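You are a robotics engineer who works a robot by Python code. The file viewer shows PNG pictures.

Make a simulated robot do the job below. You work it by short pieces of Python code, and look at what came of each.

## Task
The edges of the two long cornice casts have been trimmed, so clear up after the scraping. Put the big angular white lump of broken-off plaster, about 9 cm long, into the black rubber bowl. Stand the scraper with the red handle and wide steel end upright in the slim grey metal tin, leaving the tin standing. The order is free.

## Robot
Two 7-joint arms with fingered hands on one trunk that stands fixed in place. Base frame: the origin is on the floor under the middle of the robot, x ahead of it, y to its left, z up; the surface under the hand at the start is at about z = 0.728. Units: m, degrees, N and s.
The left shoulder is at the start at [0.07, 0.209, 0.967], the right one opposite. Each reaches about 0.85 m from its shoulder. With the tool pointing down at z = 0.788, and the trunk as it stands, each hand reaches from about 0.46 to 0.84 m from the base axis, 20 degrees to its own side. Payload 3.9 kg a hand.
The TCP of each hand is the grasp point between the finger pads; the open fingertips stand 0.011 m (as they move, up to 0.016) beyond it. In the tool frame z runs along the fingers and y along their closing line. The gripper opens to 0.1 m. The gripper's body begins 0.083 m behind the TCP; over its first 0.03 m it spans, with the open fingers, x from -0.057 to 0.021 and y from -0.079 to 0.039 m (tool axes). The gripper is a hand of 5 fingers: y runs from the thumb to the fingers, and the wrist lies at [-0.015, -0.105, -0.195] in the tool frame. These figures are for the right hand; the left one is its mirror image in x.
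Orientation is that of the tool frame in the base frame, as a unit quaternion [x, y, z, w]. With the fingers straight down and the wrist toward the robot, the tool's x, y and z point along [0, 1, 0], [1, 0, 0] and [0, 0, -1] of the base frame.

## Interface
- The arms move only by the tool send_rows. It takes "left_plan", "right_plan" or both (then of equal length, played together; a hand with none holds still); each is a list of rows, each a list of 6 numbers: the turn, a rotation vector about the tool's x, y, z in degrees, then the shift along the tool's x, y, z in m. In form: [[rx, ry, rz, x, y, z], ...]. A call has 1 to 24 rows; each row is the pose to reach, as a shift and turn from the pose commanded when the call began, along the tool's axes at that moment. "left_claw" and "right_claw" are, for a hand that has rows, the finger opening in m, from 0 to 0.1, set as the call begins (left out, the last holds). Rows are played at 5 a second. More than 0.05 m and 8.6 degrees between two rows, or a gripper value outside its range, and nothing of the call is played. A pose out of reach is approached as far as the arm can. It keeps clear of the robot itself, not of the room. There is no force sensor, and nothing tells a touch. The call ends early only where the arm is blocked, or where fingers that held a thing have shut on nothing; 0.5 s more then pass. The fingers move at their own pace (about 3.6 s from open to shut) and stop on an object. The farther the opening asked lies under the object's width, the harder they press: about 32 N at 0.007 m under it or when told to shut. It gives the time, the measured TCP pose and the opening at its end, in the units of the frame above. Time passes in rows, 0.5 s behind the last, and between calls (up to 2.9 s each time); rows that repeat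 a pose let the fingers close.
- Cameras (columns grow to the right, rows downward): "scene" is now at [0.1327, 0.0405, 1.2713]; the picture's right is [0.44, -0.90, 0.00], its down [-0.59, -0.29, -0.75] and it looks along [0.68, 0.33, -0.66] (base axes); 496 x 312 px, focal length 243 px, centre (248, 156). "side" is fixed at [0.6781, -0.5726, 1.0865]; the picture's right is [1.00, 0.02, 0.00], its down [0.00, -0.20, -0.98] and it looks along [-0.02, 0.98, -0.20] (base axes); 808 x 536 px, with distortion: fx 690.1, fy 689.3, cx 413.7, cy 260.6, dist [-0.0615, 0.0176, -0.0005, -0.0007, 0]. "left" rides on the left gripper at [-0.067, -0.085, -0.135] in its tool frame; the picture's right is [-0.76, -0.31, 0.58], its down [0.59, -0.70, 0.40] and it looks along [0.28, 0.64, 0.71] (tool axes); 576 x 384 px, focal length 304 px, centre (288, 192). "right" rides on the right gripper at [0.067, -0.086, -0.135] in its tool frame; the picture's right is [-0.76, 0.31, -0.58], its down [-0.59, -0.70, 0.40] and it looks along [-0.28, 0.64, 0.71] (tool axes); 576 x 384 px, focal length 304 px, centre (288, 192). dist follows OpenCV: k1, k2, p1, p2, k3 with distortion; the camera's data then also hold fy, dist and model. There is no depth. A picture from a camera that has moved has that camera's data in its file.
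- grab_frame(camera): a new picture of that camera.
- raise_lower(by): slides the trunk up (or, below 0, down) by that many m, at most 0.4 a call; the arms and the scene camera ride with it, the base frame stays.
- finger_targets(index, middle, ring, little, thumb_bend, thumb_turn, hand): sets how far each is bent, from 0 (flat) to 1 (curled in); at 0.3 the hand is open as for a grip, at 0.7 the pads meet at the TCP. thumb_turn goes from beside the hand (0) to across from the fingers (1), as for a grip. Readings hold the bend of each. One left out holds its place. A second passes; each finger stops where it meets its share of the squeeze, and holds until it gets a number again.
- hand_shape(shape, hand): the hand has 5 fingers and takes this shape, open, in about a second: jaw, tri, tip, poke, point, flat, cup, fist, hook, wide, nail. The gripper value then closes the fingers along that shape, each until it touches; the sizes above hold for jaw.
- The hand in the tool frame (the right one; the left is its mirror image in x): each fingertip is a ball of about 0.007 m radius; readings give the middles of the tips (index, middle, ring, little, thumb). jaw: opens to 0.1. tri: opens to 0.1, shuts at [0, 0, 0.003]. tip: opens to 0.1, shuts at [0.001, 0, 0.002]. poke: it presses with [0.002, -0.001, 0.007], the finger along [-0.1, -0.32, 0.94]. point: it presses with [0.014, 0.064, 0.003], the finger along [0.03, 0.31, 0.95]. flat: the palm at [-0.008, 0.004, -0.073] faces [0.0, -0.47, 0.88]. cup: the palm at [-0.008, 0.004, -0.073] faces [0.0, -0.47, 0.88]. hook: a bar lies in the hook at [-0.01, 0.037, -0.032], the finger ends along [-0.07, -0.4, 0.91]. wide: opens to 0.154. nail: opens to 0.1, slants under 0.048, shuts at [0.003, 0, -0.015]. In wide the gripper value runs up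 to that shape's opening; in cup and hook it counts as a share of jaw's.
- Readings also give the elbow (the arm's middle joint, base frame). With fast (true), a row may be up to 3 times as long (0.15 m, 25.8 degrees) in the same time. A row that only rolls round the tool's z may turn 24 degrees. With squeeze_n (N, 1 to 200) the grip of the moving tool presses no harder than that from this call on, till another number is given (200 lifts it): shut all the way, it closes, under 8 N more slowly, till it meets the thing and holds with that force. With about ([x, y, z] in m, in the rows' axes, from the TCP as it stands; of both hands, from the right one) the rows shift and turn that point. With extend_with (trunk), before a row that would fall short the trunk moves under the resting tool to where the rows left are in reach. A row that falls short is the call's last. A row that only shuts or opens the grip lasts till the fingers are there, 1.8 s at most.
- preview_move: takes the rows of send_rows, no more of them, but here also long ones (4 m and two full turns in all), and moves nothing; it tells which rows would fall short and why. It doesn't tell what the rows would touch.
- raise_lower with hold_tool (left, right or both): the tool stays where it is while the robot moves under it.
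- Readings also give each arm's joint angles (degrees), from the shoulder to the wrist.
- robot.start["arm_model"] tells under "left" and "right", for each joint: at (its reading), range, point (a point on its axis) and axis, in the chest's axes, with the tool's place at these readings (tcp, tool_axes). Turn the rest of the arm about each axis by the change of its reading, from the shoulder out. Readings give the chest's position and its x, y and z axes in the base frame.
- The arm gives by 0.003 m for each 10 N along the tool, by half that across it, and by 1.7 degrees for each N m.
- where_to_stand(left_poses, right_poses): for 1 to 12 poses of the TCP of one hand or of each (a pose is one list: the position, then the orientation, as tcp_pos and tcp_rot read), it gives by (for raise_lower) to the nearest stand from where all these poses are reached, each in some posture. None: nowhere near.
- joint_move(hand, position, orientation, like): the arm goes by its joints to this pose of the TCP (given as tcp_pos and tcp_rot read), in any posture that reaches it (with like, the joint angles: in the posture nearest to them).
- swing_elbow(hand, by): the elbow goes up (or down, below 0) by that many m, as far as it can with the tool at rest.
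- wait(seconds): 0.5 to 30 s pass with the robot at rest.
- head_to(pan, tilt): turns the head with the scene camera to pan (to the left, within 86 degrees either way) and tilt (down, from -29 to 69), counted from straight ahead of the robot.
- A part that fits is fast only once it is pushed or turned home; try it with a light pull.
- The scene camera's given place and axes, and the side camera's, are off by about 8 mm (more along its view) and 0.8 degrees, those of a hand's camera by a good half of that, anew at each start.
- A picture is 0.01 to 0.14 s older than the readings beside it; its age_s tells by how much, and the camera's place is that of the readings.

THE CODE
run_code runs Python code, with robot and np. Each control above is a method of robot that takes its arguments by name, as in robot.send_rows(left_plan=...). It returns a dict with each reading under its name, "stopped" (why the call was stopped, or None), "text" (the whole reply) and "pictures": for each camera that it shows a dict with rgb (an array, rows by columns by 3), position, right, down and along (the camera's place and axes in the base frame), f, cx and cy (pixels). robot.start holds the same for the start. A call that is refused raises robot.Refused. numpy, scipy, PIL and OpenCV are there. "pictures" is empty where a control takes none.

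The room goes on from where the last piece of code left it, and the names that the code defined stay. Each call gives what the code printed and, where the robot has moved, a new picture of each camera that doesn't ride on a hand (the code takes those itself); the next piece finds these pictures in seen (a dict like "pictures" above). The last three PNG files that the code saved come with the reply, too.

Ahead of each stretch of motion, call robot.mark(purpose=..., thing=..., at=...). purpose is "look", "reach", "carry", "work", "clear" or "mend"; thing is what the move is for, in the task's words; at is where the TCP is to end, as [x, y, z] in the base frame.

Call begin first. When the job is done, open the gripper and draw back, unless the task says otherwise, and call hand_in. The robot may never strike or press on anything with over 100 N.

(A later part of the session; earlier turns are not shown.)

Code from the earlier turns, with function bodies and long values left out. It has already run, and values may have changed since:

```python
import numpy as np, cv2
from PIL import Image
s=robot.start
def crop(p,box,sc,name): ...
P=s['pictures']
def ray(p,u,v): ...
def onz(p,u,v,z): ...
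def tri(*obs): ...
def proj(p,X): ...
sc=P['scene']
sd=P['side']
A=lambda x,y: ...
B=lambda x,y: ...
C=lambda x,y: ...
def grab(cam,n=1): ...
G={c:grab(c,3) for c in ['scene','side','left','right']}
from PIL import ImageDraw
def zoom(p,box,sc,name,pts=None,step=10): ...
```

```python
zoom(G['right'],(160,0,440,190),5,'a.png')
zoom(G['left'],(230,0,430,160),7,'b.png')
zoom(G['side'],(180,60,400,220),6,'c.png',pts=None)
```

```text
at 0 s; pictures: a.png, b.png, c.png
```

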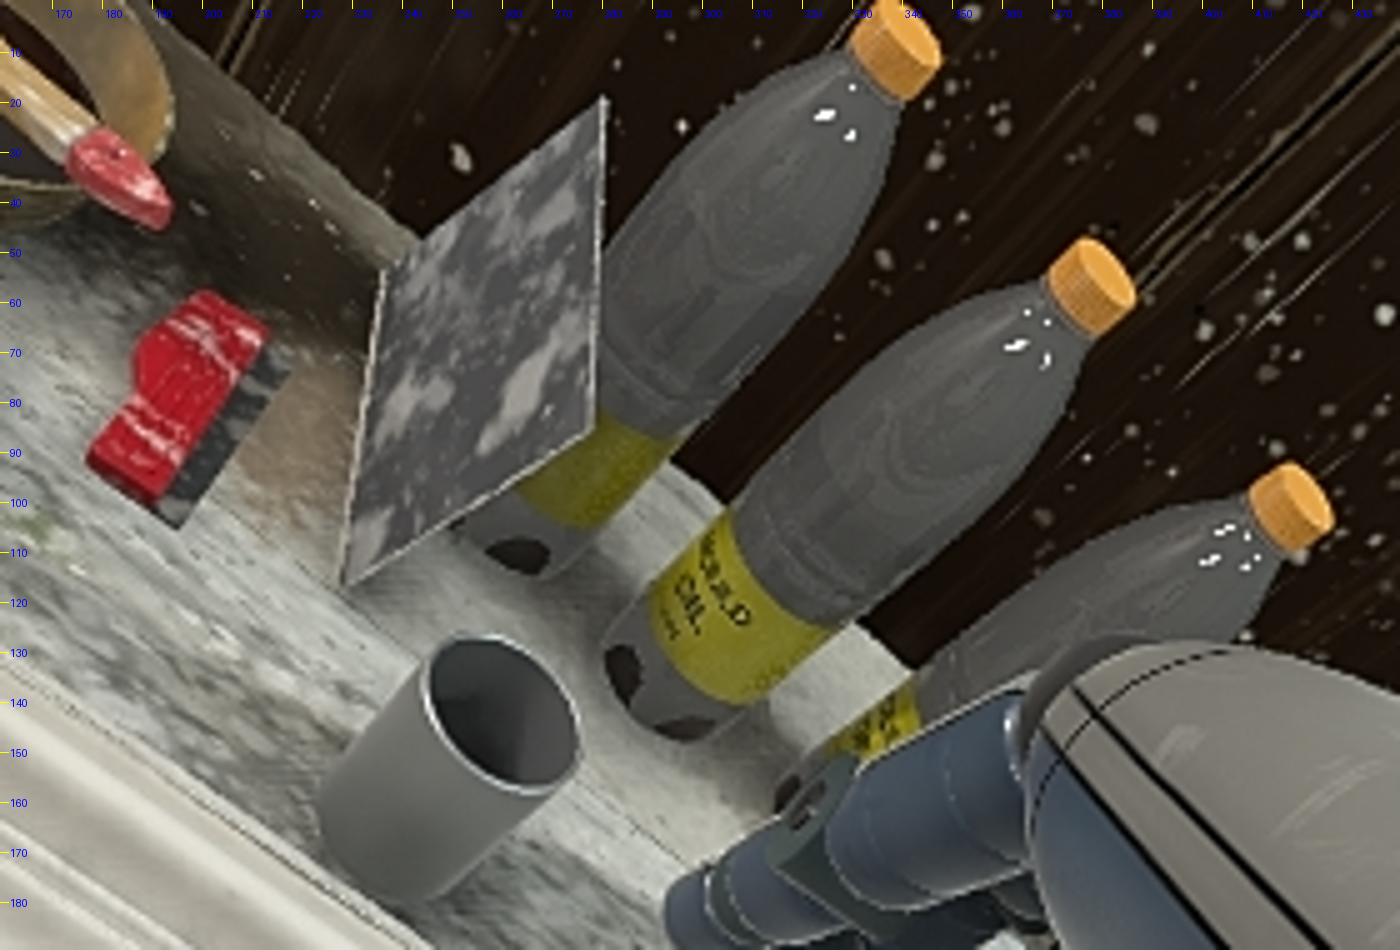

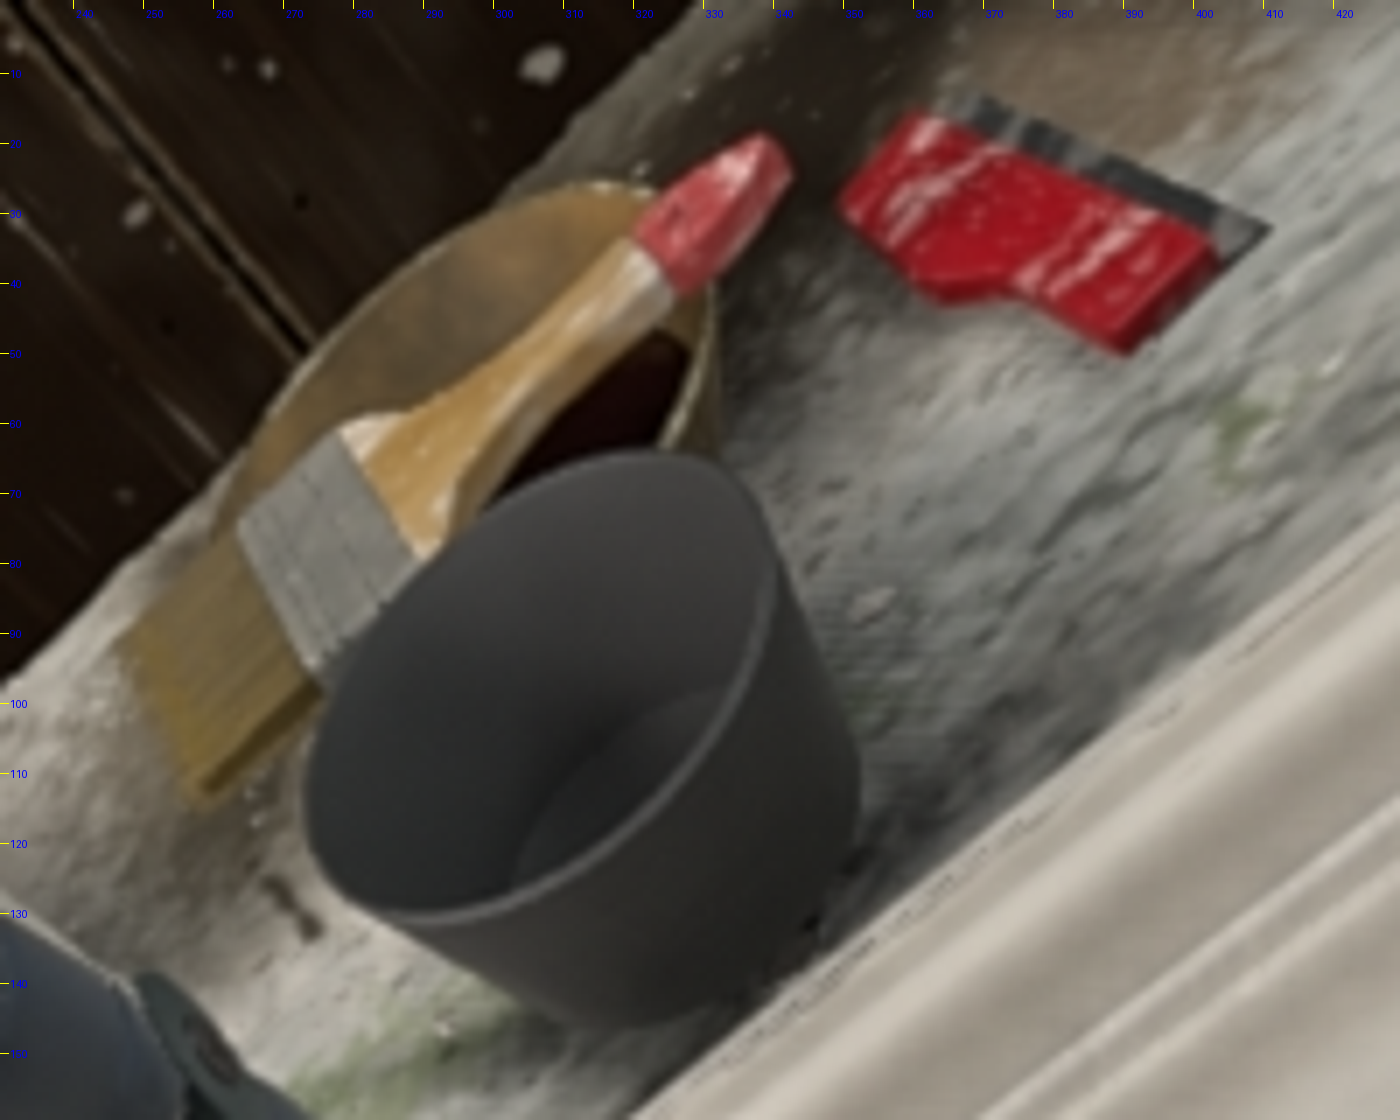

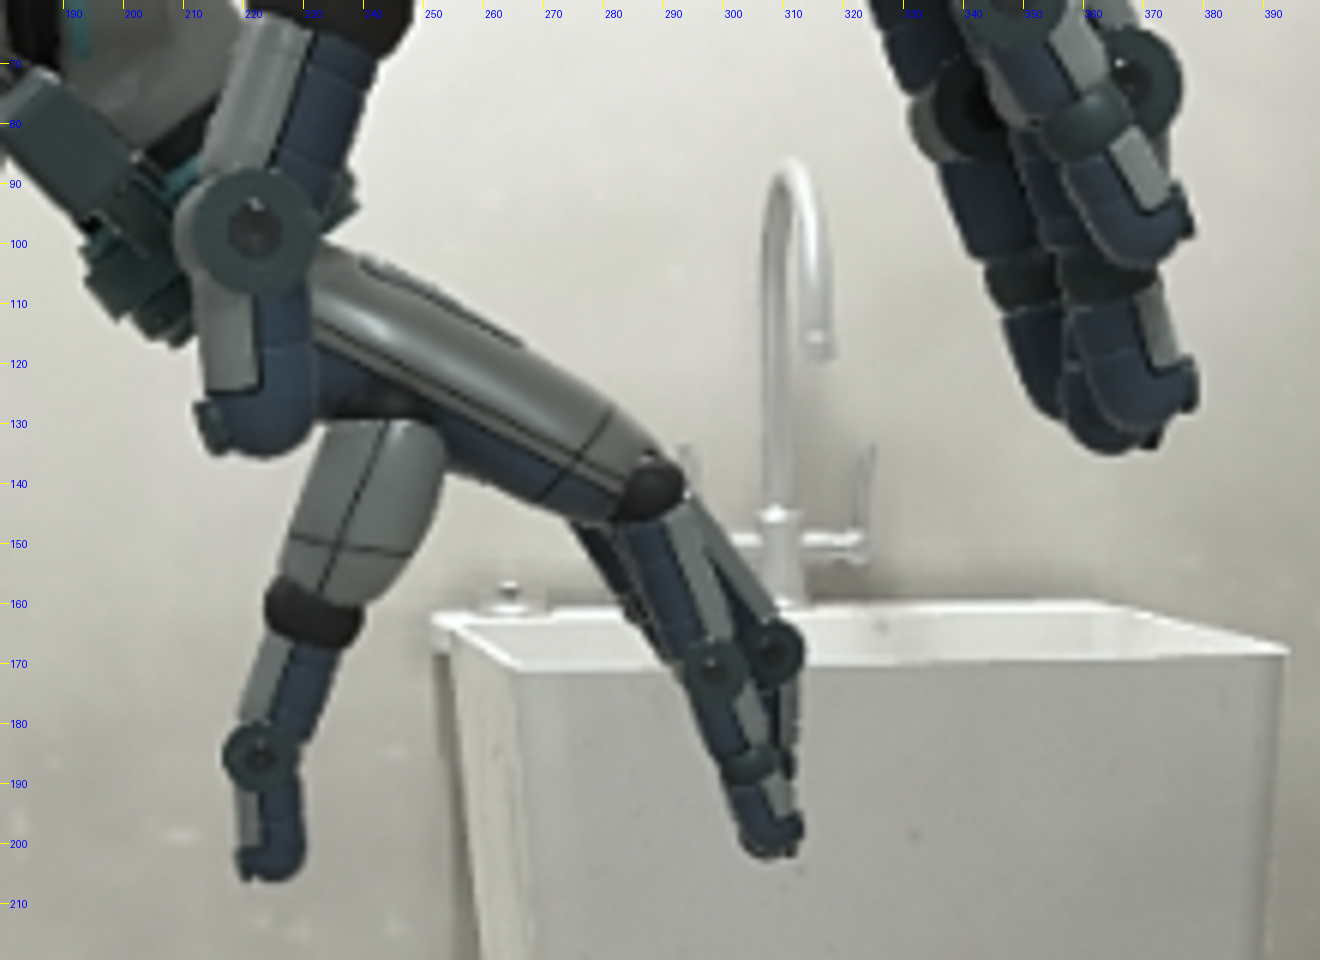

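```python
from scipy.spatial.transform import Rotation as R, Slerp
from scipy.optimize import least_squares
def Z(cam,x0,y0,sc): return lambda x,y:(cam,x0+x/sc-0.5,y0+y/sc-0.5)
L1=Z('left',320,90,5);S1=Z('side',275,320,10);R1=Z('right',0,100,5);C1=Z('scene',165,160,10)
C2=Z('scene',200,25,8);R2=Z('right',160,0,5);S2=Z('side',570,300,6);L2=Z('left',230,0,7);S3=Z('side',180,60,6)
L0=Z('left',0,0,2);R0=Z('right',0,0,2);C0=Z('scene',0,0,3);S0=Z('side',430,230,3)
pts={
'riv1':[L1(1057,291),S1(789,731),R1(277,427),C1(985,180)],
'riv2':[S1(888,890),R1(453,530),C1(1157,195)],
'bn':[L1(620,775),S1(342,467),C1(522,245)],
'bf':[L1(447,565),S1(797,418),C1(560,92)],
'l1':[L1(291,727),S1(643,322),C1(375,108)],
'l2':[L1(306,860),S1(400,255)],
'l3':[L1(256,1002),S1(190,160),C1(185,198)],
'l4':[L1(137,1035),S1(222,122),C1(90,180)],
'l5':[L1(104,930),S1(430,95)],
'l6':[L1(157,792),S1(615,220)],
'p1':[C2(748,338),R2(605,97)],
'p2':[C2(937,524),R2(592,428),S2(782,160)],
'p3':[C2(797,803),R2(345,588)],
'p4':[C2(645,592),R2(383,272)],
'cap1':[C2(980,112),R2(895,45)],
'cap2':[C2(1254,138),R2(1092,287)],
'rt1':[C2(660,826),R2(178,528),L2(1272,228)],
'rt2':[L2(1118,340),R2(87,458),S2(93,565)],
'ws':[C2(590,518),R2(461,157),L2(541,64)],
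'tin':[C2(1021,751),R2(502,713),S2(403,551)],
'bowl':[C2(215,714),L2(542,686),S0(229,250)],
}
def tip(r,h,i): return np.array(r[h+'_tcp_pos'])+R.from_quat(r[h+'_tcp_rot']).apply(r[h+'_fingertips'][i])
known=[(tip(s,'right',4),S3(265,410)),(tip(s,'left',4),S3(275,851)),(tip(s,'left',0),S3(768,826)),(tip(s,'right',1),S3(1110,405)),
(tip(s,'left',4),C0(497,425)),(tip(s,'right',4),C0(1195,332)),
(tip(s,'left',0),L0(560,348)),(tip(s,'right',0),R0(604,366)),(tip(s,'left',1),L0(528,382)),(tip(s,'right',1),R0(635,397))]
for X,(c,u,v) in known: print(c,proj(G[c],X)[0].round(1),round(u,1),round(v,1))
cams=['scene','side','left','right']
def adj(p,d):
    q=dict(p);M=np.stack([p['right'],p['down'],p['along']],1)
    M2=M@R.from_rotvec(d[:3]).as_matrix()
    q['right'],q['down'],q['along']=M2.T;q['position']=np.array(p['position'])+M@d[3:];return q
names=list(pts)
X0=np.array([tri(*[(G[c],u,v) for c,u,v in pts[n]])[0] for n in names])
def res(x):
    D={c:x[6*i:6*i+6] for i,c in enumerate(cams)};Q={c:adj(G[c],D[c]) for c in cams}
    X=x[24:].reshape(-1,3);r=[]
    for n,p in zip(names,X):
        for c,u,v in pts[n]: r+=list((proj(Q[c],p)[0]-[u,v])/0.6)
    for p,(c,u,v) in known: r+=list((proj(Q[c],p)[0]-[u,v])/(1.5 if c in('side','scene') else 3))
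    for c in cams:
        k=1 if c in('side','scene') else .6
        r+=list(D[c][:3]/np.radians(.5*k))+list(D[c][3:]/(np.array([.005,.005,.008])*k))
    return np.array(r)
o=least_squares(res,np.r_[np.zeros(24),X0.ravel()],loss='soft_l1')
D={c:o.x[6*i:6*i+6] for i,c in enumerate(cams)};Q={c:adj(G[c],D[c]) for c in cams}
for c in cams: print(c,np.degrees(D[c][:3]).round(2),D[c][3:].round(4))
W=dict(zip(names,o.x[24:].reshape(-1,3)))
for n,x0 in zip(names,X0): print(n,W[n].round(4),x0,[np.round(proj(Q[c],W[n])[0]-[u,v],1).tolist() for c,u,v in pts[n]])
for X,(c,u,v) in known: print(c,(proj(Q[c],X)[0]-[u,v]).round(1))
print(np.linalg.norm(W['bn']-W['bf']))
```

```text
side [223.  131.4] 223.7 127.8
side [226.8 205.8] 225.3 201.3
side [310.5 200.5] 307.5 197.2
side [365.9 131.9] 364.5 127.0
scene [168.3 143.9] 165.2 141.2
scene [393.2 114.8] 397.8 110.2
left [271.  173.6] 279.5 173.5
right [303.1 176.3] 301.5 182.5
left [256.  190.8] 263.5 190.5
right [318.3 191.5] 317.0 198.0
scene [-0.15  0.22  0.04] [0.0002 0.0043 0.0129]
side [-0.36  0.08 -0.23] [ 0.0005 -0.001   0.0004]
left [-0.14 -0.16  0.06] [-0.0051 -0.0005  0.0027]
right [-0.02 -0.02  0.29] [ 0.0006 -0.0034 -0.0039]
riv1 [0.5894 0.2131 0.7551] [0.5864 0.2093 0.7618] [[0.1, 0.0], [0.3, -0.1], [-0.2, 0.1], [0.0, 0.1]]
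riv2 [0.6056 0.1668 0.7552] [0.6037 0.1643 0.7613] [[0.1, -0.1], [-0.1, 0.1], [0.1, 0.1]]
bn [0.5151 0.3232 0.7465] [0.512  0.3202 0.7551] [[-0.1, -0.2], [-0.1, -0.0], [-0.1, 0.5]]
bf [0.576  0.3457 0.7463] [0.5721 0.3428 0.7541] [[0.0, 0.3], [0.2, -0.1], [0.3, -0.2]]
l1 [0.5478 0.3939 0.743 ] [0.544  0.3906 0.7512] [[-0.1, 0.1], [0.0, -0.0], [0.3, 0.0]]
l2 [0.5111 0.3945 0.7524] [0.5088 0.3858 0.7607] [[-0.2, -0.3], [-0.5, 0.2]]
l3 [0.4785 0.4094 0.7623] [0.4753 0.4053 0.7708] [[0.1, 0.1], [0.3, -0.1], [-0.2, 0.1]]
l4 [0.4771 0.4419 0.7576] [0.4736 0.4378 0.7657] [[0.1, 0.3], [0.3, -0.0], [0.0, -0.3]]
l5 [0.5037 0.4457 0.7605] [0.5034 0.4367 0.7682] [[-0.3, -0.6], [-3.0, 0.3]]
l6 [0.5391 0.4313 0.7462] [0.5361 0.4217 0.7546] [[0.1, 0.2], [0.2, -0.1]]
p1 [1.1707 0.3258 0.8536] [1.1304 0.3128 0.8748] [[-0.2, -0.2], [-0.0, 0.1]]
p2 [0.9885 0.178  0.8548] [0.9854 0.1765 0.86  ] [[-0.4, 0.3], [-0.3, 0.6], [0.2, -0.4]]
p3 [0.9783 0.2162 0.6983] [0.9494 0.2083 0.7251] [[0.1, 0.0], [-0.0, -0.0]]
p4 [1.1442 0.3609 0.7046] [1.1113 0.3489 0.7286] [[-0.0, -0.0], [0.0, 0.0]]
cap1 [1.0818 0.2093 1.0049] [1.0258 0.1967 1.0255] [[-0.1, -0.2], [-0.0, 0.1]]
cap2 [1.0998 0.0944 1.0032] [0.9353 0.0825 1.0567] [[0.1, 0.1], [-0.0, -0.1]]
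rt1 [0.9105 0.267  0.7098] [0.8929 0.2604 0.7264] [[0.1, 0.3], [-0.1, -0.0], [-0.1, -0.1]]
rt2 [0.8936 0.3084 0.7163] [0.8864 0.3004 0.7211] [[0.1, 0.1], [0.6, -1.3], [-0.3, 0.2]]
ws [1.4806 0.517  0.5733] [1.4348 0.5002 0.5992] [[0.1, -0.4], [-0.0, -0.0], [0.1, 0.2]]
tin [0.8996 0.109  0.8035] [0.8961 0.1074 0.8091] [[-0.2, 0.3], [0.4, -0.1], [-0.1, 0.0]]
bowl [0.7983 0.4479 0.7892] [0.7938 0.4454 0.7955] [[0.6, -0.3], [-0.3, -0.1], [-0.2, 0.3]]
side [-2.1 -0.5]
side [0.2 0.1]
side [ 1.8 -0.7]
side [0.3 1.3]
scene [-0.2 -0.4]
scene [-0.6 -0.5]
left [-0.  -0.1]
right [ 0.5 -1. ]
left [0.5 0.4]
right [ 0.  -1.9]
0.06497591472201411
at 0 s; pictures: none, as the robot has not moved
```

```python
def circ(c,r,n=48):
    t=np.linspace(0,2*np.pi,n,endpoint=False);return np.array(c)+r*np.stack([np.cos(t),np.sin(t),0*t],1)
def qz(f,z): c,u,v=f; return onz(Q[c],u,v,z)
for nm,pp in [('outer',[S2(190,532),S2(617,575),S2(350,467),S2(460,637)]),('inner',[S2(203,532),S2(603,573),S2(350,476),S2(460,624)]),('right outer',[R1(1219,180),R1(1385,245),R1(1280,133),R1(1325,297)]),('right inner',[R1(1228,183),R1(1378,243),R1(1280,140),R1(1325,287)])]:
    print(nm,[round(np.linalg.norm(qz(f,W['tin'][2])-W['tin']),4) for f in pp])
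print('bowl',[round(np.linalg.norm(qz(f,W['bowl'][2])-W['bowl']),4) for f in [S0(97,250),S0(360,255),L2(303,790),L2(778,570),L2(420,925),L2(660,450)]])
t=W['tin']
zoom(Q['side'],(570,350,700,510),7,'a.png',pts=np.r_[circ(t,.0355),circ([t[0],t[1],.708],.0355)])
b=W['bowl']
zoom(Q['side'],(440,280,580,390),8,'b.png',pts=np.r_[circ(b,.067),circ([b[0],b[1],.708],.052)])
ax=W['riv1']-W['riv2'];print(ax/np.linalg.norm(ax))
tipm=(W['bn']+W['bf'])/2
ax=tipm-W['riv2'];ax[2]=0;ax/=np.linalg.norm(ax);print(ax,np.degrees(np.arctan2(ax[1],ax[0])))
nx=np.array([ax[1],-ax[0],0])
def loc(p): return np.array([(p-W['riv2'])@ax,(p-W['riv2'])@nx,p[2]]).round(4)
for f in [R1(150,395),R1(200,352),R1(565,570),R1(530,612),R1(550,595),R1(490,505),R1(440,580),S1(670,680),S1(815,660),S1(1035,975),S1(850,1010)]: print(f[0],loc(qz(f,.754)))
for f in [L1(900,368),L1(965,430),L1(555,495),L1(720,705)]: print(loc(qz(f,.7465)))
print(loc(W['bn']),loc(W['bf']))
for z in [.73,.735,.74]:print(loc(qz(S1(940,1165),z)))
for n in ['l1','l2','l3','l4','l5','l6']:print(n,loc(W[n]))
```

```text
outer [np.float64(0.0365), np.float64(0.0359), np.float64(0.0397), np.float64(0.0369)]
inner [np.float64(0.0343), np.float64(0.0336), np.float64(0.0352), np.float64(0.0315)]
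right outer [np.float64(0.0371), np.float64(0.0379), np.float64(0.0364), np.float64(0.0376)]
right inner [np.float64(0.0333), np.float64(0.0345), np.float64(0.0331), np.float64(0.0331)]
bowl [np.float64(0.0673), np.float64(0.0666), np.float64(0.0726), np.float64(0.0632), np.float64(0.0668), np.float64(0.0682)]
[-0.3313316   0.94351309 -0.00155376]
[-0.33726131  0.94141107  0.        ] 109.71010564513493
right [ 0.075  -0.0084  0.754 ]
right [0.0753 0.0079 0.754 ]
right [-0.0286  0.0068  0.754 ]
right [-0.0288 -0.0084  0.754 ]
right [-0.0298 -0.0015  0.754 ]
right [-0.0024  0.012   0.754 ]
right [-0.0061 -0.013   0.754 ]
side [ 0.0716 -0.0098  0.754 ]
side [0.0725 0.0089 0.754 ]
side [-0.0249  0.0104  0.754 ]
side [-0.0275 -0.0116  0.754 ]
[0.0772 0.0094 0.7465]
[ 0.0786 -0.0102  0.7465]
[0.1484 0.0316 0.7465]
[ 0.1525 -0.0314  0.7465]
[ 0.1778 -0.0325  0.7465] [0.1785 0.0325 0.7463]
[-2.03e-02  3.00e-04  7.30e-01]
[-0.03   -0.0022  0.735 ]
[-0.0398 -0.0047  0.74  ]
l1 [0.2334 0.0222 0.743 ]
l2 [ 0.2462 -0.0122  0.7524]
l3 [ 0.2713 -0.0379  0.7623]
l4 [ 0.3024 -0.0283  0.7576]
l5 [ 0.297  -0.0019  0.7605]
l6 [0.2715 0.0265 0.7462]
at 0 s; pictures: a.png, b.png
```

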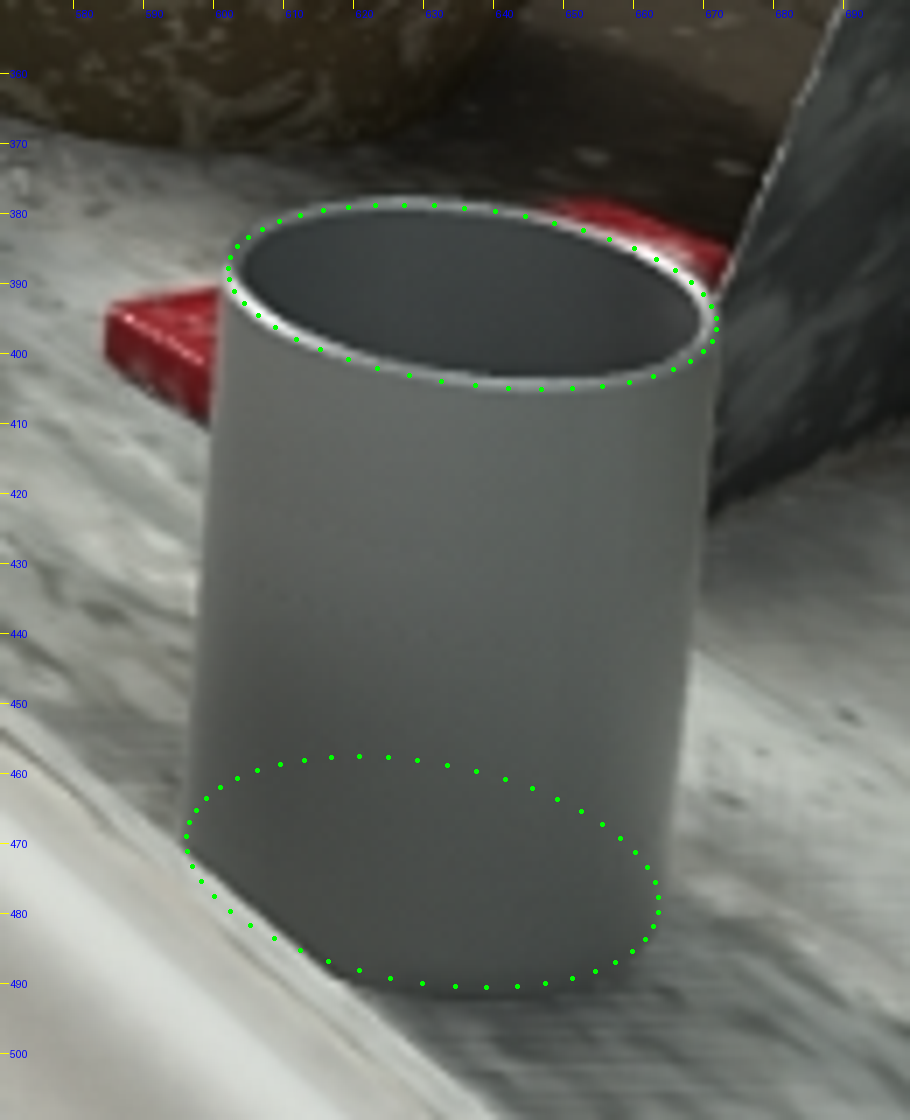

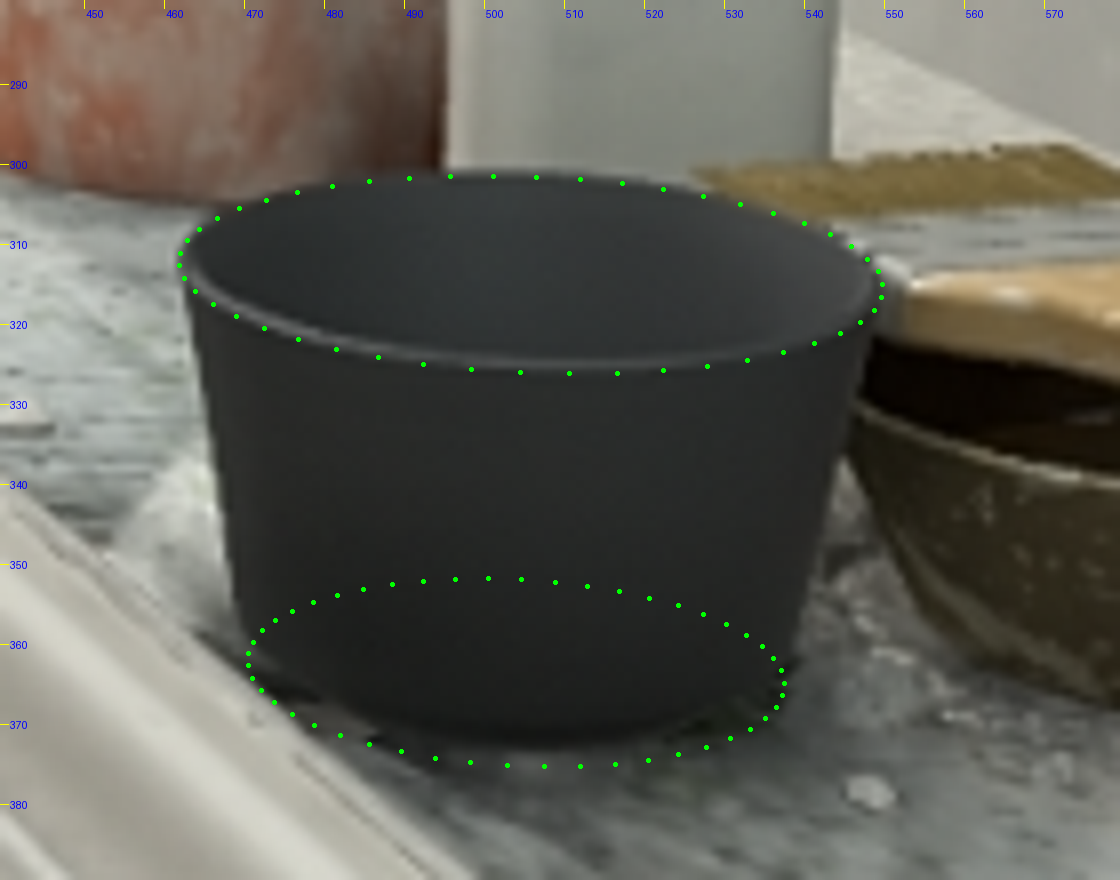

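```python
zoom(Q['side'],(160,270,420,350),6,'a.png')
zoom(Q['scene'],(40,120,150,240),9,'b.png')
# direction of casts
e1=qz(L1(2,1150),.746);e2=qz(L1(1278,352),.746);e3=qz(R1(585,748),.746)
print(loc(e1),loc(e2),loc(e3),np.degrees(np.arctan2(*(e1-e3)[[1,0]])))
ca=np.array([-0.3155,0.9489,0]);cn=np.array([0.9489,0.3155,0])
def ortho(p,z,a0,a1,n0,n1,res=.0005):
    a=np.arange(a1,a0,-res);n=np.arange(n1,n0,-res)
    AA,NN=np.meshgrid(a,n)
    X=np.r_[W['riv2'][:2],z]+AA[...,None]*ca+NN[...,None]*cn
    uv=proj(p,X.reshape(-1,3)).reshape(*AA.shape,2).astype(np.float32)
    return cv2.remap(p['rgb'],uv[...,0],uv[...,1],cv2.INTER_CUBIC)
im=np.hstack([ortho(Q[c],.746,0.0,.15,-.23,.27) for c in cams])
im=Image.fromarray(im);d=ImageDraw.Draw(im)
for n in np.arange(-.22,.27,.02):
    y=(.27-n)/.0005;d.text((2,y-5),'%.2f'%n,fill='blue')
    for k in (300,600,900):d.line([(k-5,y),(k+5,y)],fill='red')
im.save('c.png')
for c in cams: print(c,(Q[c]['position']-W['riv2'])@cn,Q[c]['position'][2])
```

```text
[ 0.3526 -0.0298  0.746 ] [ 0.0315 -0.0309  0.746 ] [-0.062  -0.0307  0.746 ] 109.58185641764531
scene -0.4817554657861792 1.259555875241869
side -0.16384912018702555 1.08737780863818
left -0.1588489723535567 1.108566609613967
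right -0.1738155043548085 1.2182868900348116
at 0 s; pictures: a.png, b.png, c.png
```

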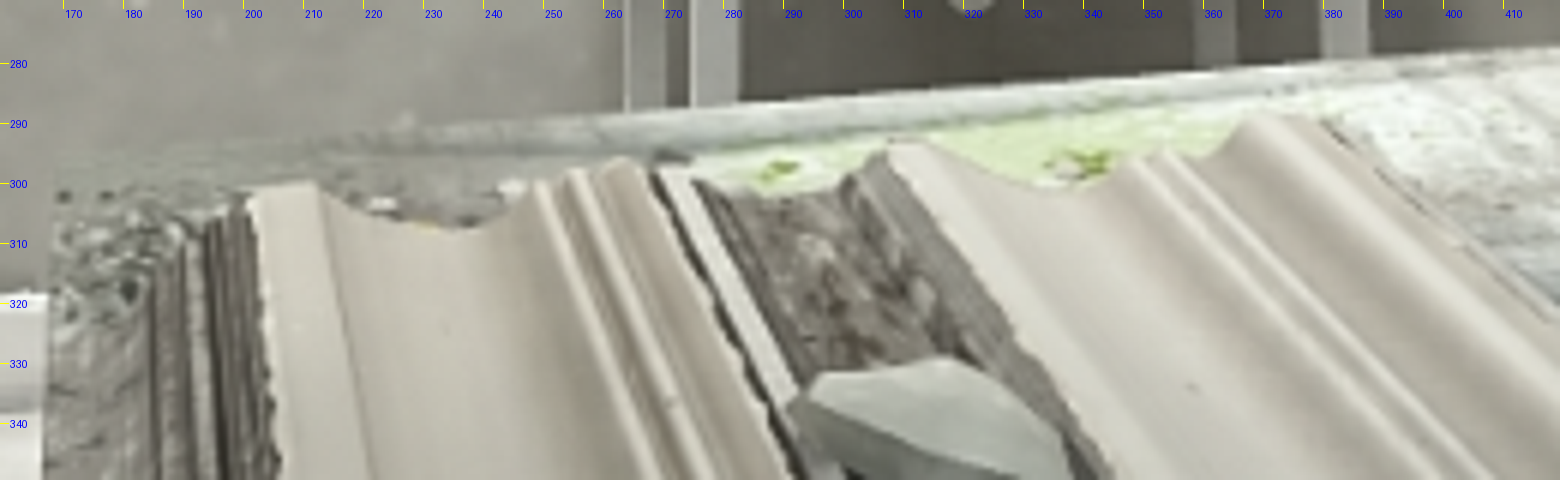

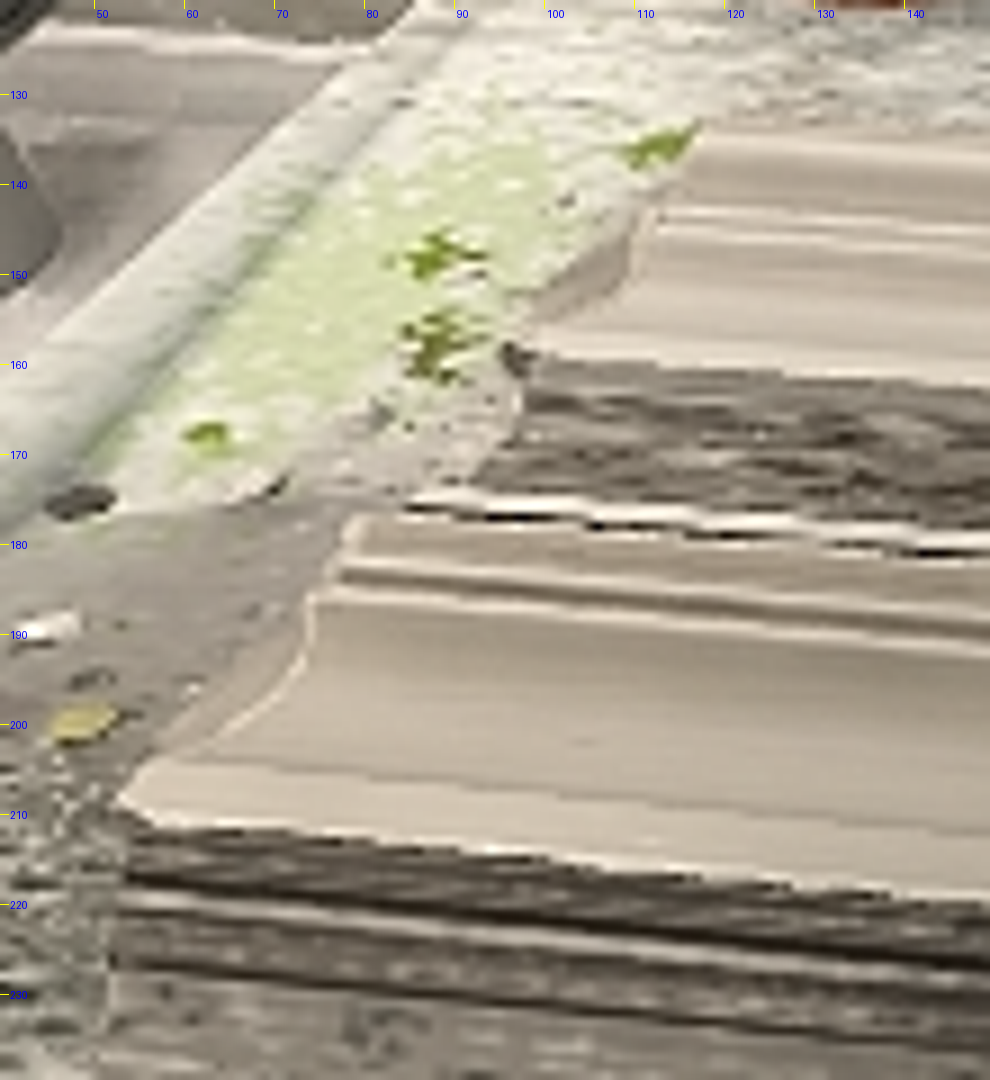

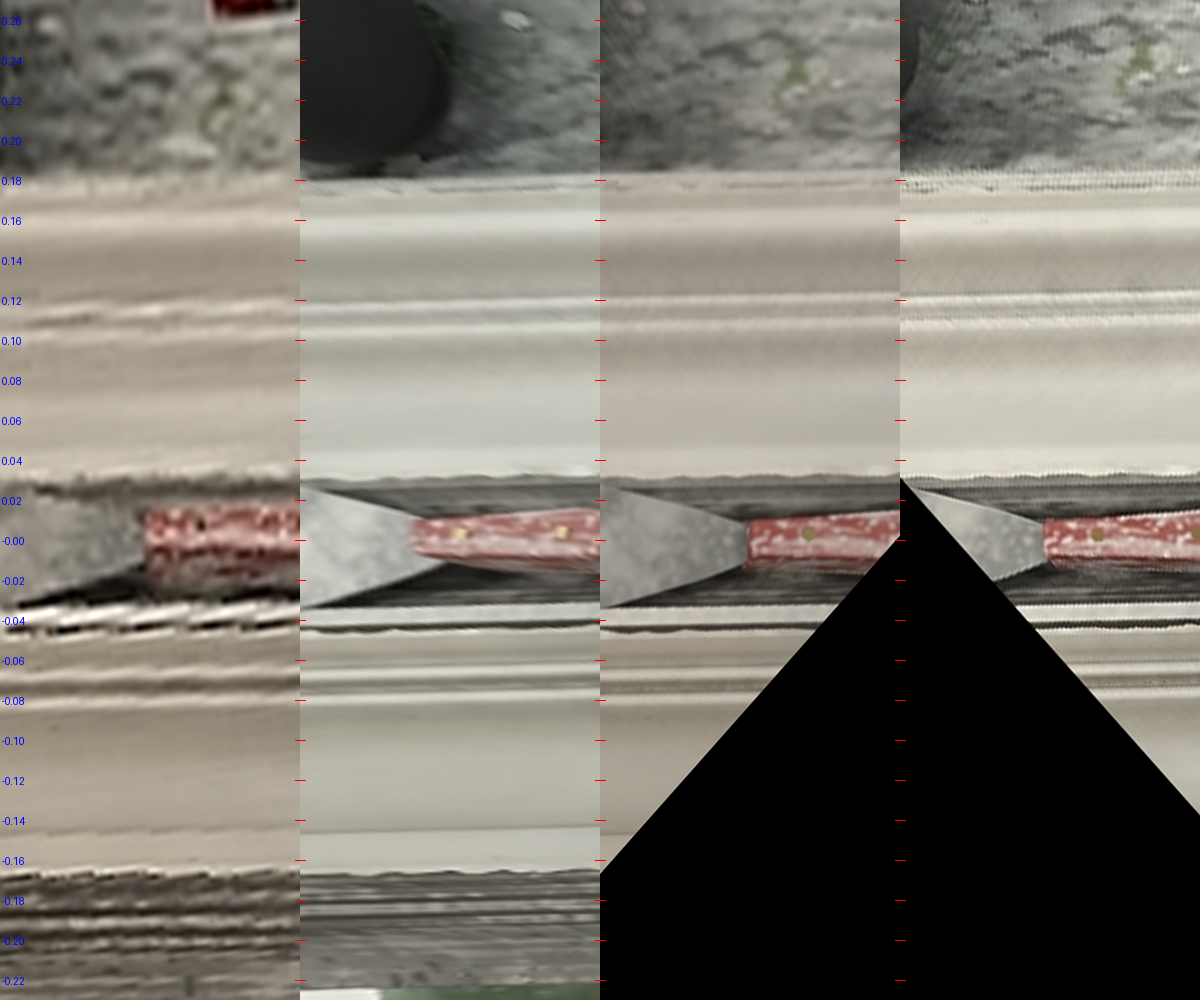

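```python
S4=Z('side',160,270,6);C4=Z('scene',40,120,9)
def T(*fs): return tri(*[(Q[c],u,v) for c,u,v in fs])
e=T(S4(250,187),C4(115,800));print(e,loc(e[0]))
e=T(S4(315,182),C4(148,760));print(e,loc(e[0]))
e=T(S4(1260,116),C4(690,145));print(e,loc(e[0]))
def onplane(f,a):
    c,u,v=f;o,d=ray(Q[c],u,v);t=(a-(o-W['riv2'])@ax)/(d@ax);return o+t*d
a_end=loc(qz(S4(675,168),.7455))[0];print(a_end)
for xy in [(250,187),(315,182),(450,228),(540,182),(620,157),(675,168),(700,180),(770,197),(830,192),(850,172),(890,142),(930,143),(1060,192),(1130,157),(1165,150),(1210,158),(1260,116),(1320,118)]:
    print(xy,loc(onplane(S4(*xy),a_end)))
AM=s['arm_model']
def fk(h,q,cz=0.9671,full=False):
    m=AM[h];Rm=np.eye(3);t=np.zeros(3);ps=[]
    for i in range(7):
        p=np.array(m['point'][i]);a=np.array(m['axis'][i]);a=a/np.linalg.norm(a)
        ps.append(Rm@p+t+[0,0,cz])
        Ri=R.from_rotvec(a*np.radians(q[i]-m['at'][i])).as_matrix()
        t=t+Rm@(p-Ri@p);Rm=Rm@Ri
    pos=Rm@np.array(m['tcp'])+t+[0,0,cz];Ro=R.from_matrix(Rm@np.array(m['tool_axes']).T)
    return (pos,Ro,ps) if full else (pos,Ro)
def ik(h,pos,Ro,q0,cz=0.9671,w=1e-4):
    m=AM[h];lo,hi=np.array(m['range']).T
    def f(q):
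        p,r=fk(h,q,cz);return np.r_[p-pos,0.2*(r*Ro.inv()).as_rotvec(),w*np.radians(q-q0)]
    o=least_squares(f,np.clip(q0,lo+1,hi-1),bounds=(lo,hi))
    return o.x,np.linalg.norm(o.fun[:6])
for e in [2,5,10,15,20,25,30,40]:
    q=list(AM['left']['at']);q[3]=e;ps=fk('left',q,full=True)[2];print(e,np.linalg.norm(ps[5]-ps[1]))
```

```text
(array([0.2583, 0.6546, 0.748 ]), [0.0022, 0.0022]) [ 0.5764 -0.1625  0.748 ]
(array([0.2737, 0.6655, 0.7453]), [0.0002, 0.0002]) [ 0.5815 -0.1443  0.7453]
(array([0.5611, 0.7687, 0.7427]), [0.0006, 0.0006]) [0.5817 0.1611 0.7427]
0.564
(250, 187) [ 0.564  -0.1643  0.7497]
(315, 182) [ 0.564  -0.1449  0.7498]
(450, 228) [ 0.564  -0.105   0.7317]
(540, 182) [ 0.564  -0.0767  0.7443]
(620, 157) [ 0.564  -0.0516  0.7504]
(675, 168) [ 0.564  -0.0346  0.7455]
(700, 180) [ 0.564  -0.027   0.7409]
(770, 197) [ 0.564  -0.005   0.7335]
(830, 192) [0.564  0.0142 0.7336]
(850, 172) [0.564  0.0208 0.7397]
(890, 142) [0.564  0.034  0.7487]
(930, 143) [0.564  0.0469 0.7473]
(1060, 192) [0.564  0.0891 0.7275]
(1130, 157) [0.564  0.1127 0.7374]
(1165, 150) [0.564  0.1244 0.7389]
(1210, 158) [0.564  0.1396 0.7349]
(1260, 116) [0.564  0.1567 0.7479]
(1320, 118) [0.564  0.1773 0.7456]
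2 0.6260808467714916
5 0.627136750302594
10 0.6279469632947283
15 0.6275689822625851
20 0.6260035396374004
25 0.623253669182831
30 0.6193247013521872
40 0.6079622268346505
at 0 s; pictures: none, as the robot has not moved
```

```python
def look(c,n=3): return adj(grab(c,n),D[c])
def zoom2(p,box,sc,name,pts=None,lo=None,hi=None,step=10):
    q=dict(p);a=p['rgb'].astype(float);sub=a[box[1]:box[3],box[0]:box[2]]
    lo=np.percentile(sub,1) if lo is None else lo;hi=np.percentile(sub,99.5) if hi is None else hi
    q['rgb']=np.clip((a-lo)/(hi-lo)*255,0,255).astype(np.uint8);zoom(q,box,sc,name,pts,step)
zoom2(Q['left'],(325,225,400,320),12,'a.png',lo=50)
zoom2(Q['side'],(283,320,348,365),18,'b.png',lo=50)
zoom2(Q['scene'],(165,162,207,188),24,'c.png',lo=40)
```

```text
at 0 s; pictures: a.png, b.png, c.png
```

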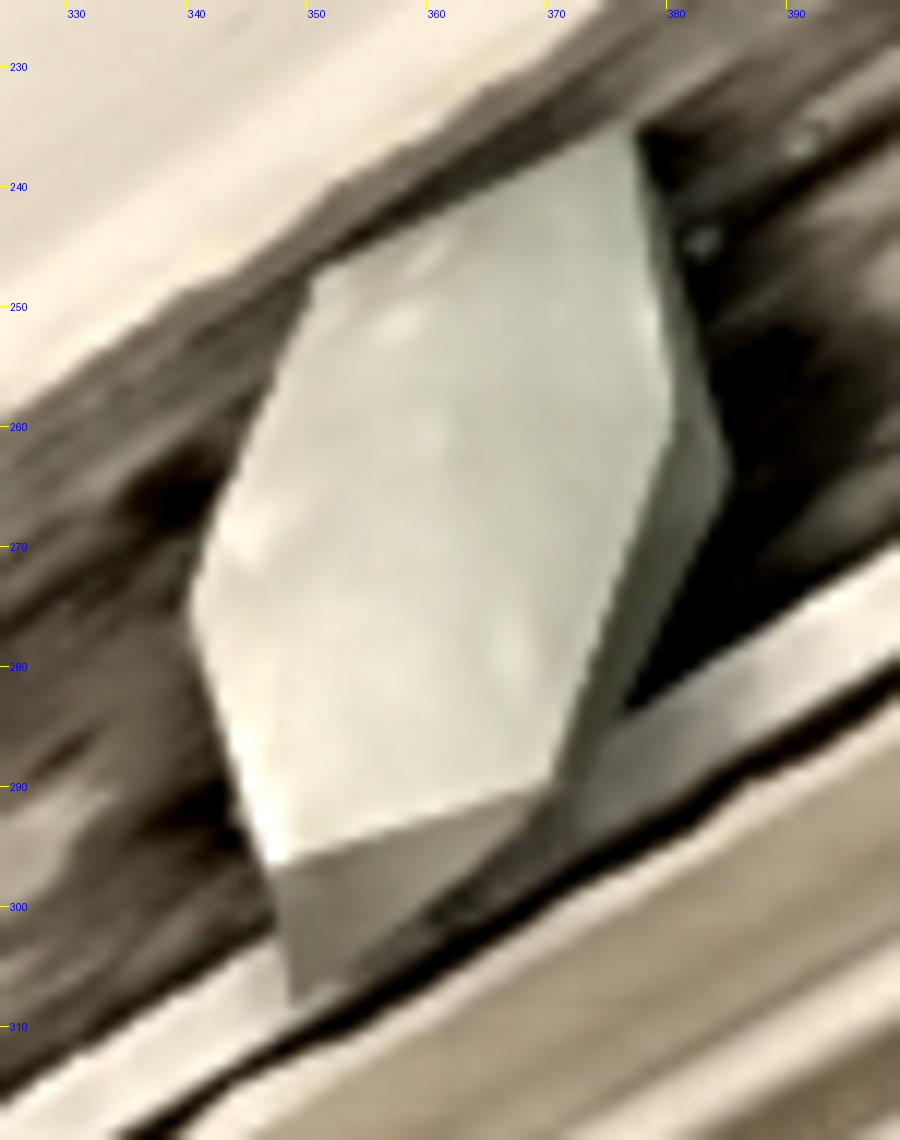

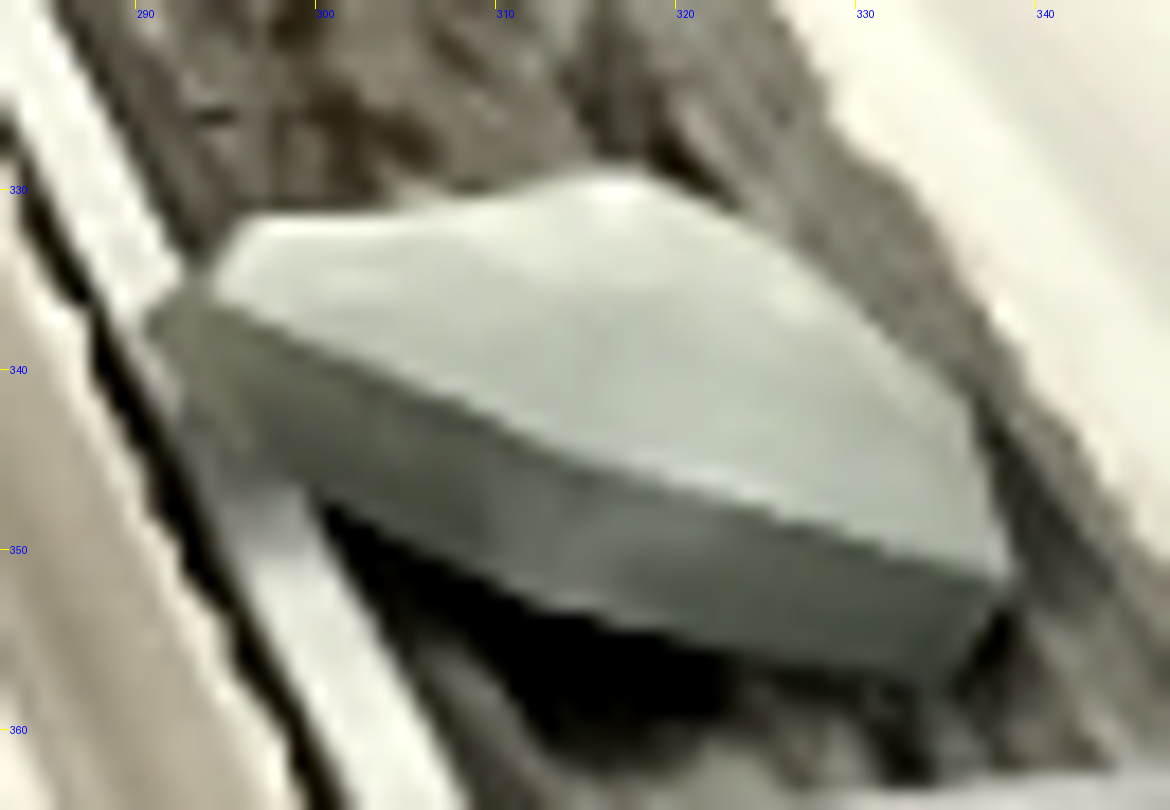

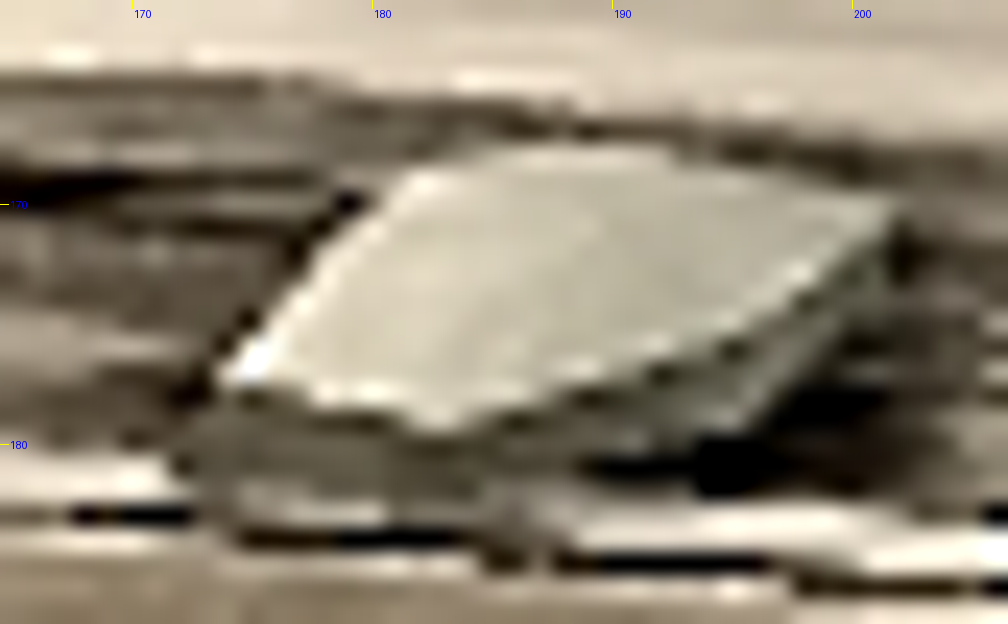

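```python
L5=Z('left',325,225,12);S5=Z('side',283,320,18);C5=Z('scene',165,162,24)
for n,fs in {'l2t':[L5(677,410),S5(580,470),C5(730,340)],'l2b':[L5(735,470),S5(530,610),C5(735,440)],'l4b':[L5(293,1010),S5(143,325),C5(170,470)],'l3b':[L5(573,820),S5(225,450),C5(460,505)],'l5':[L5(190,605),C5(385,205)],'l6':[L5(315,278),S5(970,400),C5(660,155)],'l3':[L5(553,780),S5(210,295),C5(440,430)]}.items():
    e=T(*fs);print(n,loc(e[0]),e)
def frame(z,y):
    z=np.array(z,float);z/=np.linalg.norm(z);y=np.array(y,float);y-=z*(y@z);y/=np.linalg.norm(y)
    return R.from_matrix(np.stack([np.cross(y,z),y,z],1))
def down(h): return frame([0,0,-1],[np.cos(np.radians(h)),np.sin(np.radians(h)),0])
def rt(a,d): return R.from_euler(a,d,degrees=True)
def pose(p,r): return [float(v) for v in np.r_[p,r.as_quat()]]
q0=np.array(s['left_joint angles'])
def wl(a,n,z): p=W['riv2']+a*ax+n*nx;p[2]=z;return p
for h in [66,-54,40]:
    q,e=ik('left',wl(.272,-.006,.752),down(h),q0);print(h,q.round(0),e, robot.where_to_stand(left_poses=[pose(wl(.272,-.006,.752),down(h))])['text'])
for tl in [0,10,20,30]:
  for h in [18,35]:
    r=down(h)*rt('x',-tl);p=np.r_[W['bowl'][:2],.75]
    print('bowl',tl,h,r.apply([0,0,1]).round(2),robot.where_to_stand(left_poses=[pose(p,r)])['text'])
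rad=W['tin']-[.07,.209,0];rad[2]=0;print(np.linalg.norm(rad));rad/=np.linalg.norm(rad)
for th in [10,15,20,25,30]:
  for back in [0,.012,.022]:
    r=frame(nx,-ax)*rt('y',-th);p=np.r_[W['tin'][:2],.82]-back*rad
    print('tin',th,back,r.apply([0,0,1]).round(2),'cam',(p+r.apply([-.067,-.085,-.135])).round(3),robot.where_to_stand(left_poses=[pose(p,r)])['text'])
```

```text
l2t [ 0.2449 -0.0108  0.7524] (array([0.5129, 0.3937, 0.7524]), [0.0011, 0.0008, 0.0007])
l2b [ 0.2451 -0.0151  0.7404] (array([0.5088, 0.3924, 0.7404]), [0.0016, 0.0008, 0.0009])
l4b [ 0.3087 -0.0372  0.748 ] (array([0.4665, 0.4448, 0.748 ]), [0.0018, 0.0012, 0.0022])
l3b [ 0.274  -0.0361  0.7469] (array([0.4793, 0.4125, 0.7469]), [0.0016, 0.0002, 0.0017])
l5 [ 0.2932 -0.0018  0.7611] (array([0.5051, 0.4422, 0.7611]), [0.0032, 0.0032])
l6 [0.2688 0.0266 0.7461] (array([0.54  , 0.4288, 0.7461]), [0.0026, 0.0005, 0.0029])
l3 [ 0.2716 -0.0372  0.7614] (array([0.479 , 0.4099, 0.7614]), [0.0002, 0.0002, 0.0001])
66 [ 128.   76.   45.  112.  -89. -104.  136.] 9.022377921960121e-08 by: 0.0
-54 [121.  85.  53.  87. -34. -75. -41.] 2.5270911020965166e-07 by: 0.0
40 [ 132.   88.   44.  116. -101.  -87.  100.] 8.523157540591473e-08 by: 0.0
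bowl 0 18 [ 0.  0. -1.] by: None
bowl 0 35 [ 0.  0. -1.] by: None
bowl 10 18 [ 0.17  0.05 -0.98] by: None
bowl 10 35 [ 0.14  0.1  -0.98] by: None
bowl 20 18 [ 0.33  0.11 -0.94] by: None
bowl 20 35 [ 0.28  0.2  -0.94] by: None
bowl 30 18 [ 0.48  0.15 -0.87] by: -0.1
bowl 30 35 [ 0.41  0.29 -0.87] by: -0.1
0.8356006679898625
tin 10 0 [ 0.93  0.33 -0.17] cam [0.735 0.14  0.777] by: None
tin 10 0.012 [ 0.93  0.33 -0.17] cam [0.723 0.142 0.777] by: None
tin 10 0.022 [ 0.93  0.33 -0.17] cam [0.713 0.143 0.777] by: None
tin 15 0 [ 0.91  0.33 -0.26] cam [0.732 0.139 0.79 ] by: None
tin 15 0.012 [ 0.91  0.33 -0.26] cam [0.72  0.141 0.79 ] by: None
tin 15 0.022 [ 0.91  0.33 -0.26] cam [0.71  0.142 0.79 ] by: None
tin 20 0 [ 0.88  0.32 -0.34] cam [0.73  0.138 0.803] by: None
tin 20 0.012 [ 0.88  0.32 -0.34] cam [0.718 0.14  0.803] by: None
tin 20 0.022 [ 0.88  0.32 -0.34] cam [0.708 0.141 0.803] by: None
tin 25 0 [ 0.85  0.31 -0.42] cam [0.729 0.138 0.816] by: None
tin 25 0.012 [ 0.85  0.31 -0.42] cam [0.717 0.14  0.816] by: None
tin 25 0.022 [ 0.85  0.31 -0.42] cam [0.707 0.141 0.816] by: None
tin 30 0 [ 0.82  0.29 -0.5 ] cam [0.729 0.138 0.829] by: None
tin 30 0.012 [ 0.82  0.29 -0.5 ] cam [0.717 0.14  0.829] by: None
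tin 30 0.022 [ 0.82  0.29 -0.5 ] cam [0.707 0.141 0.829] by: None
at 0 s; pictures: scene, side
```

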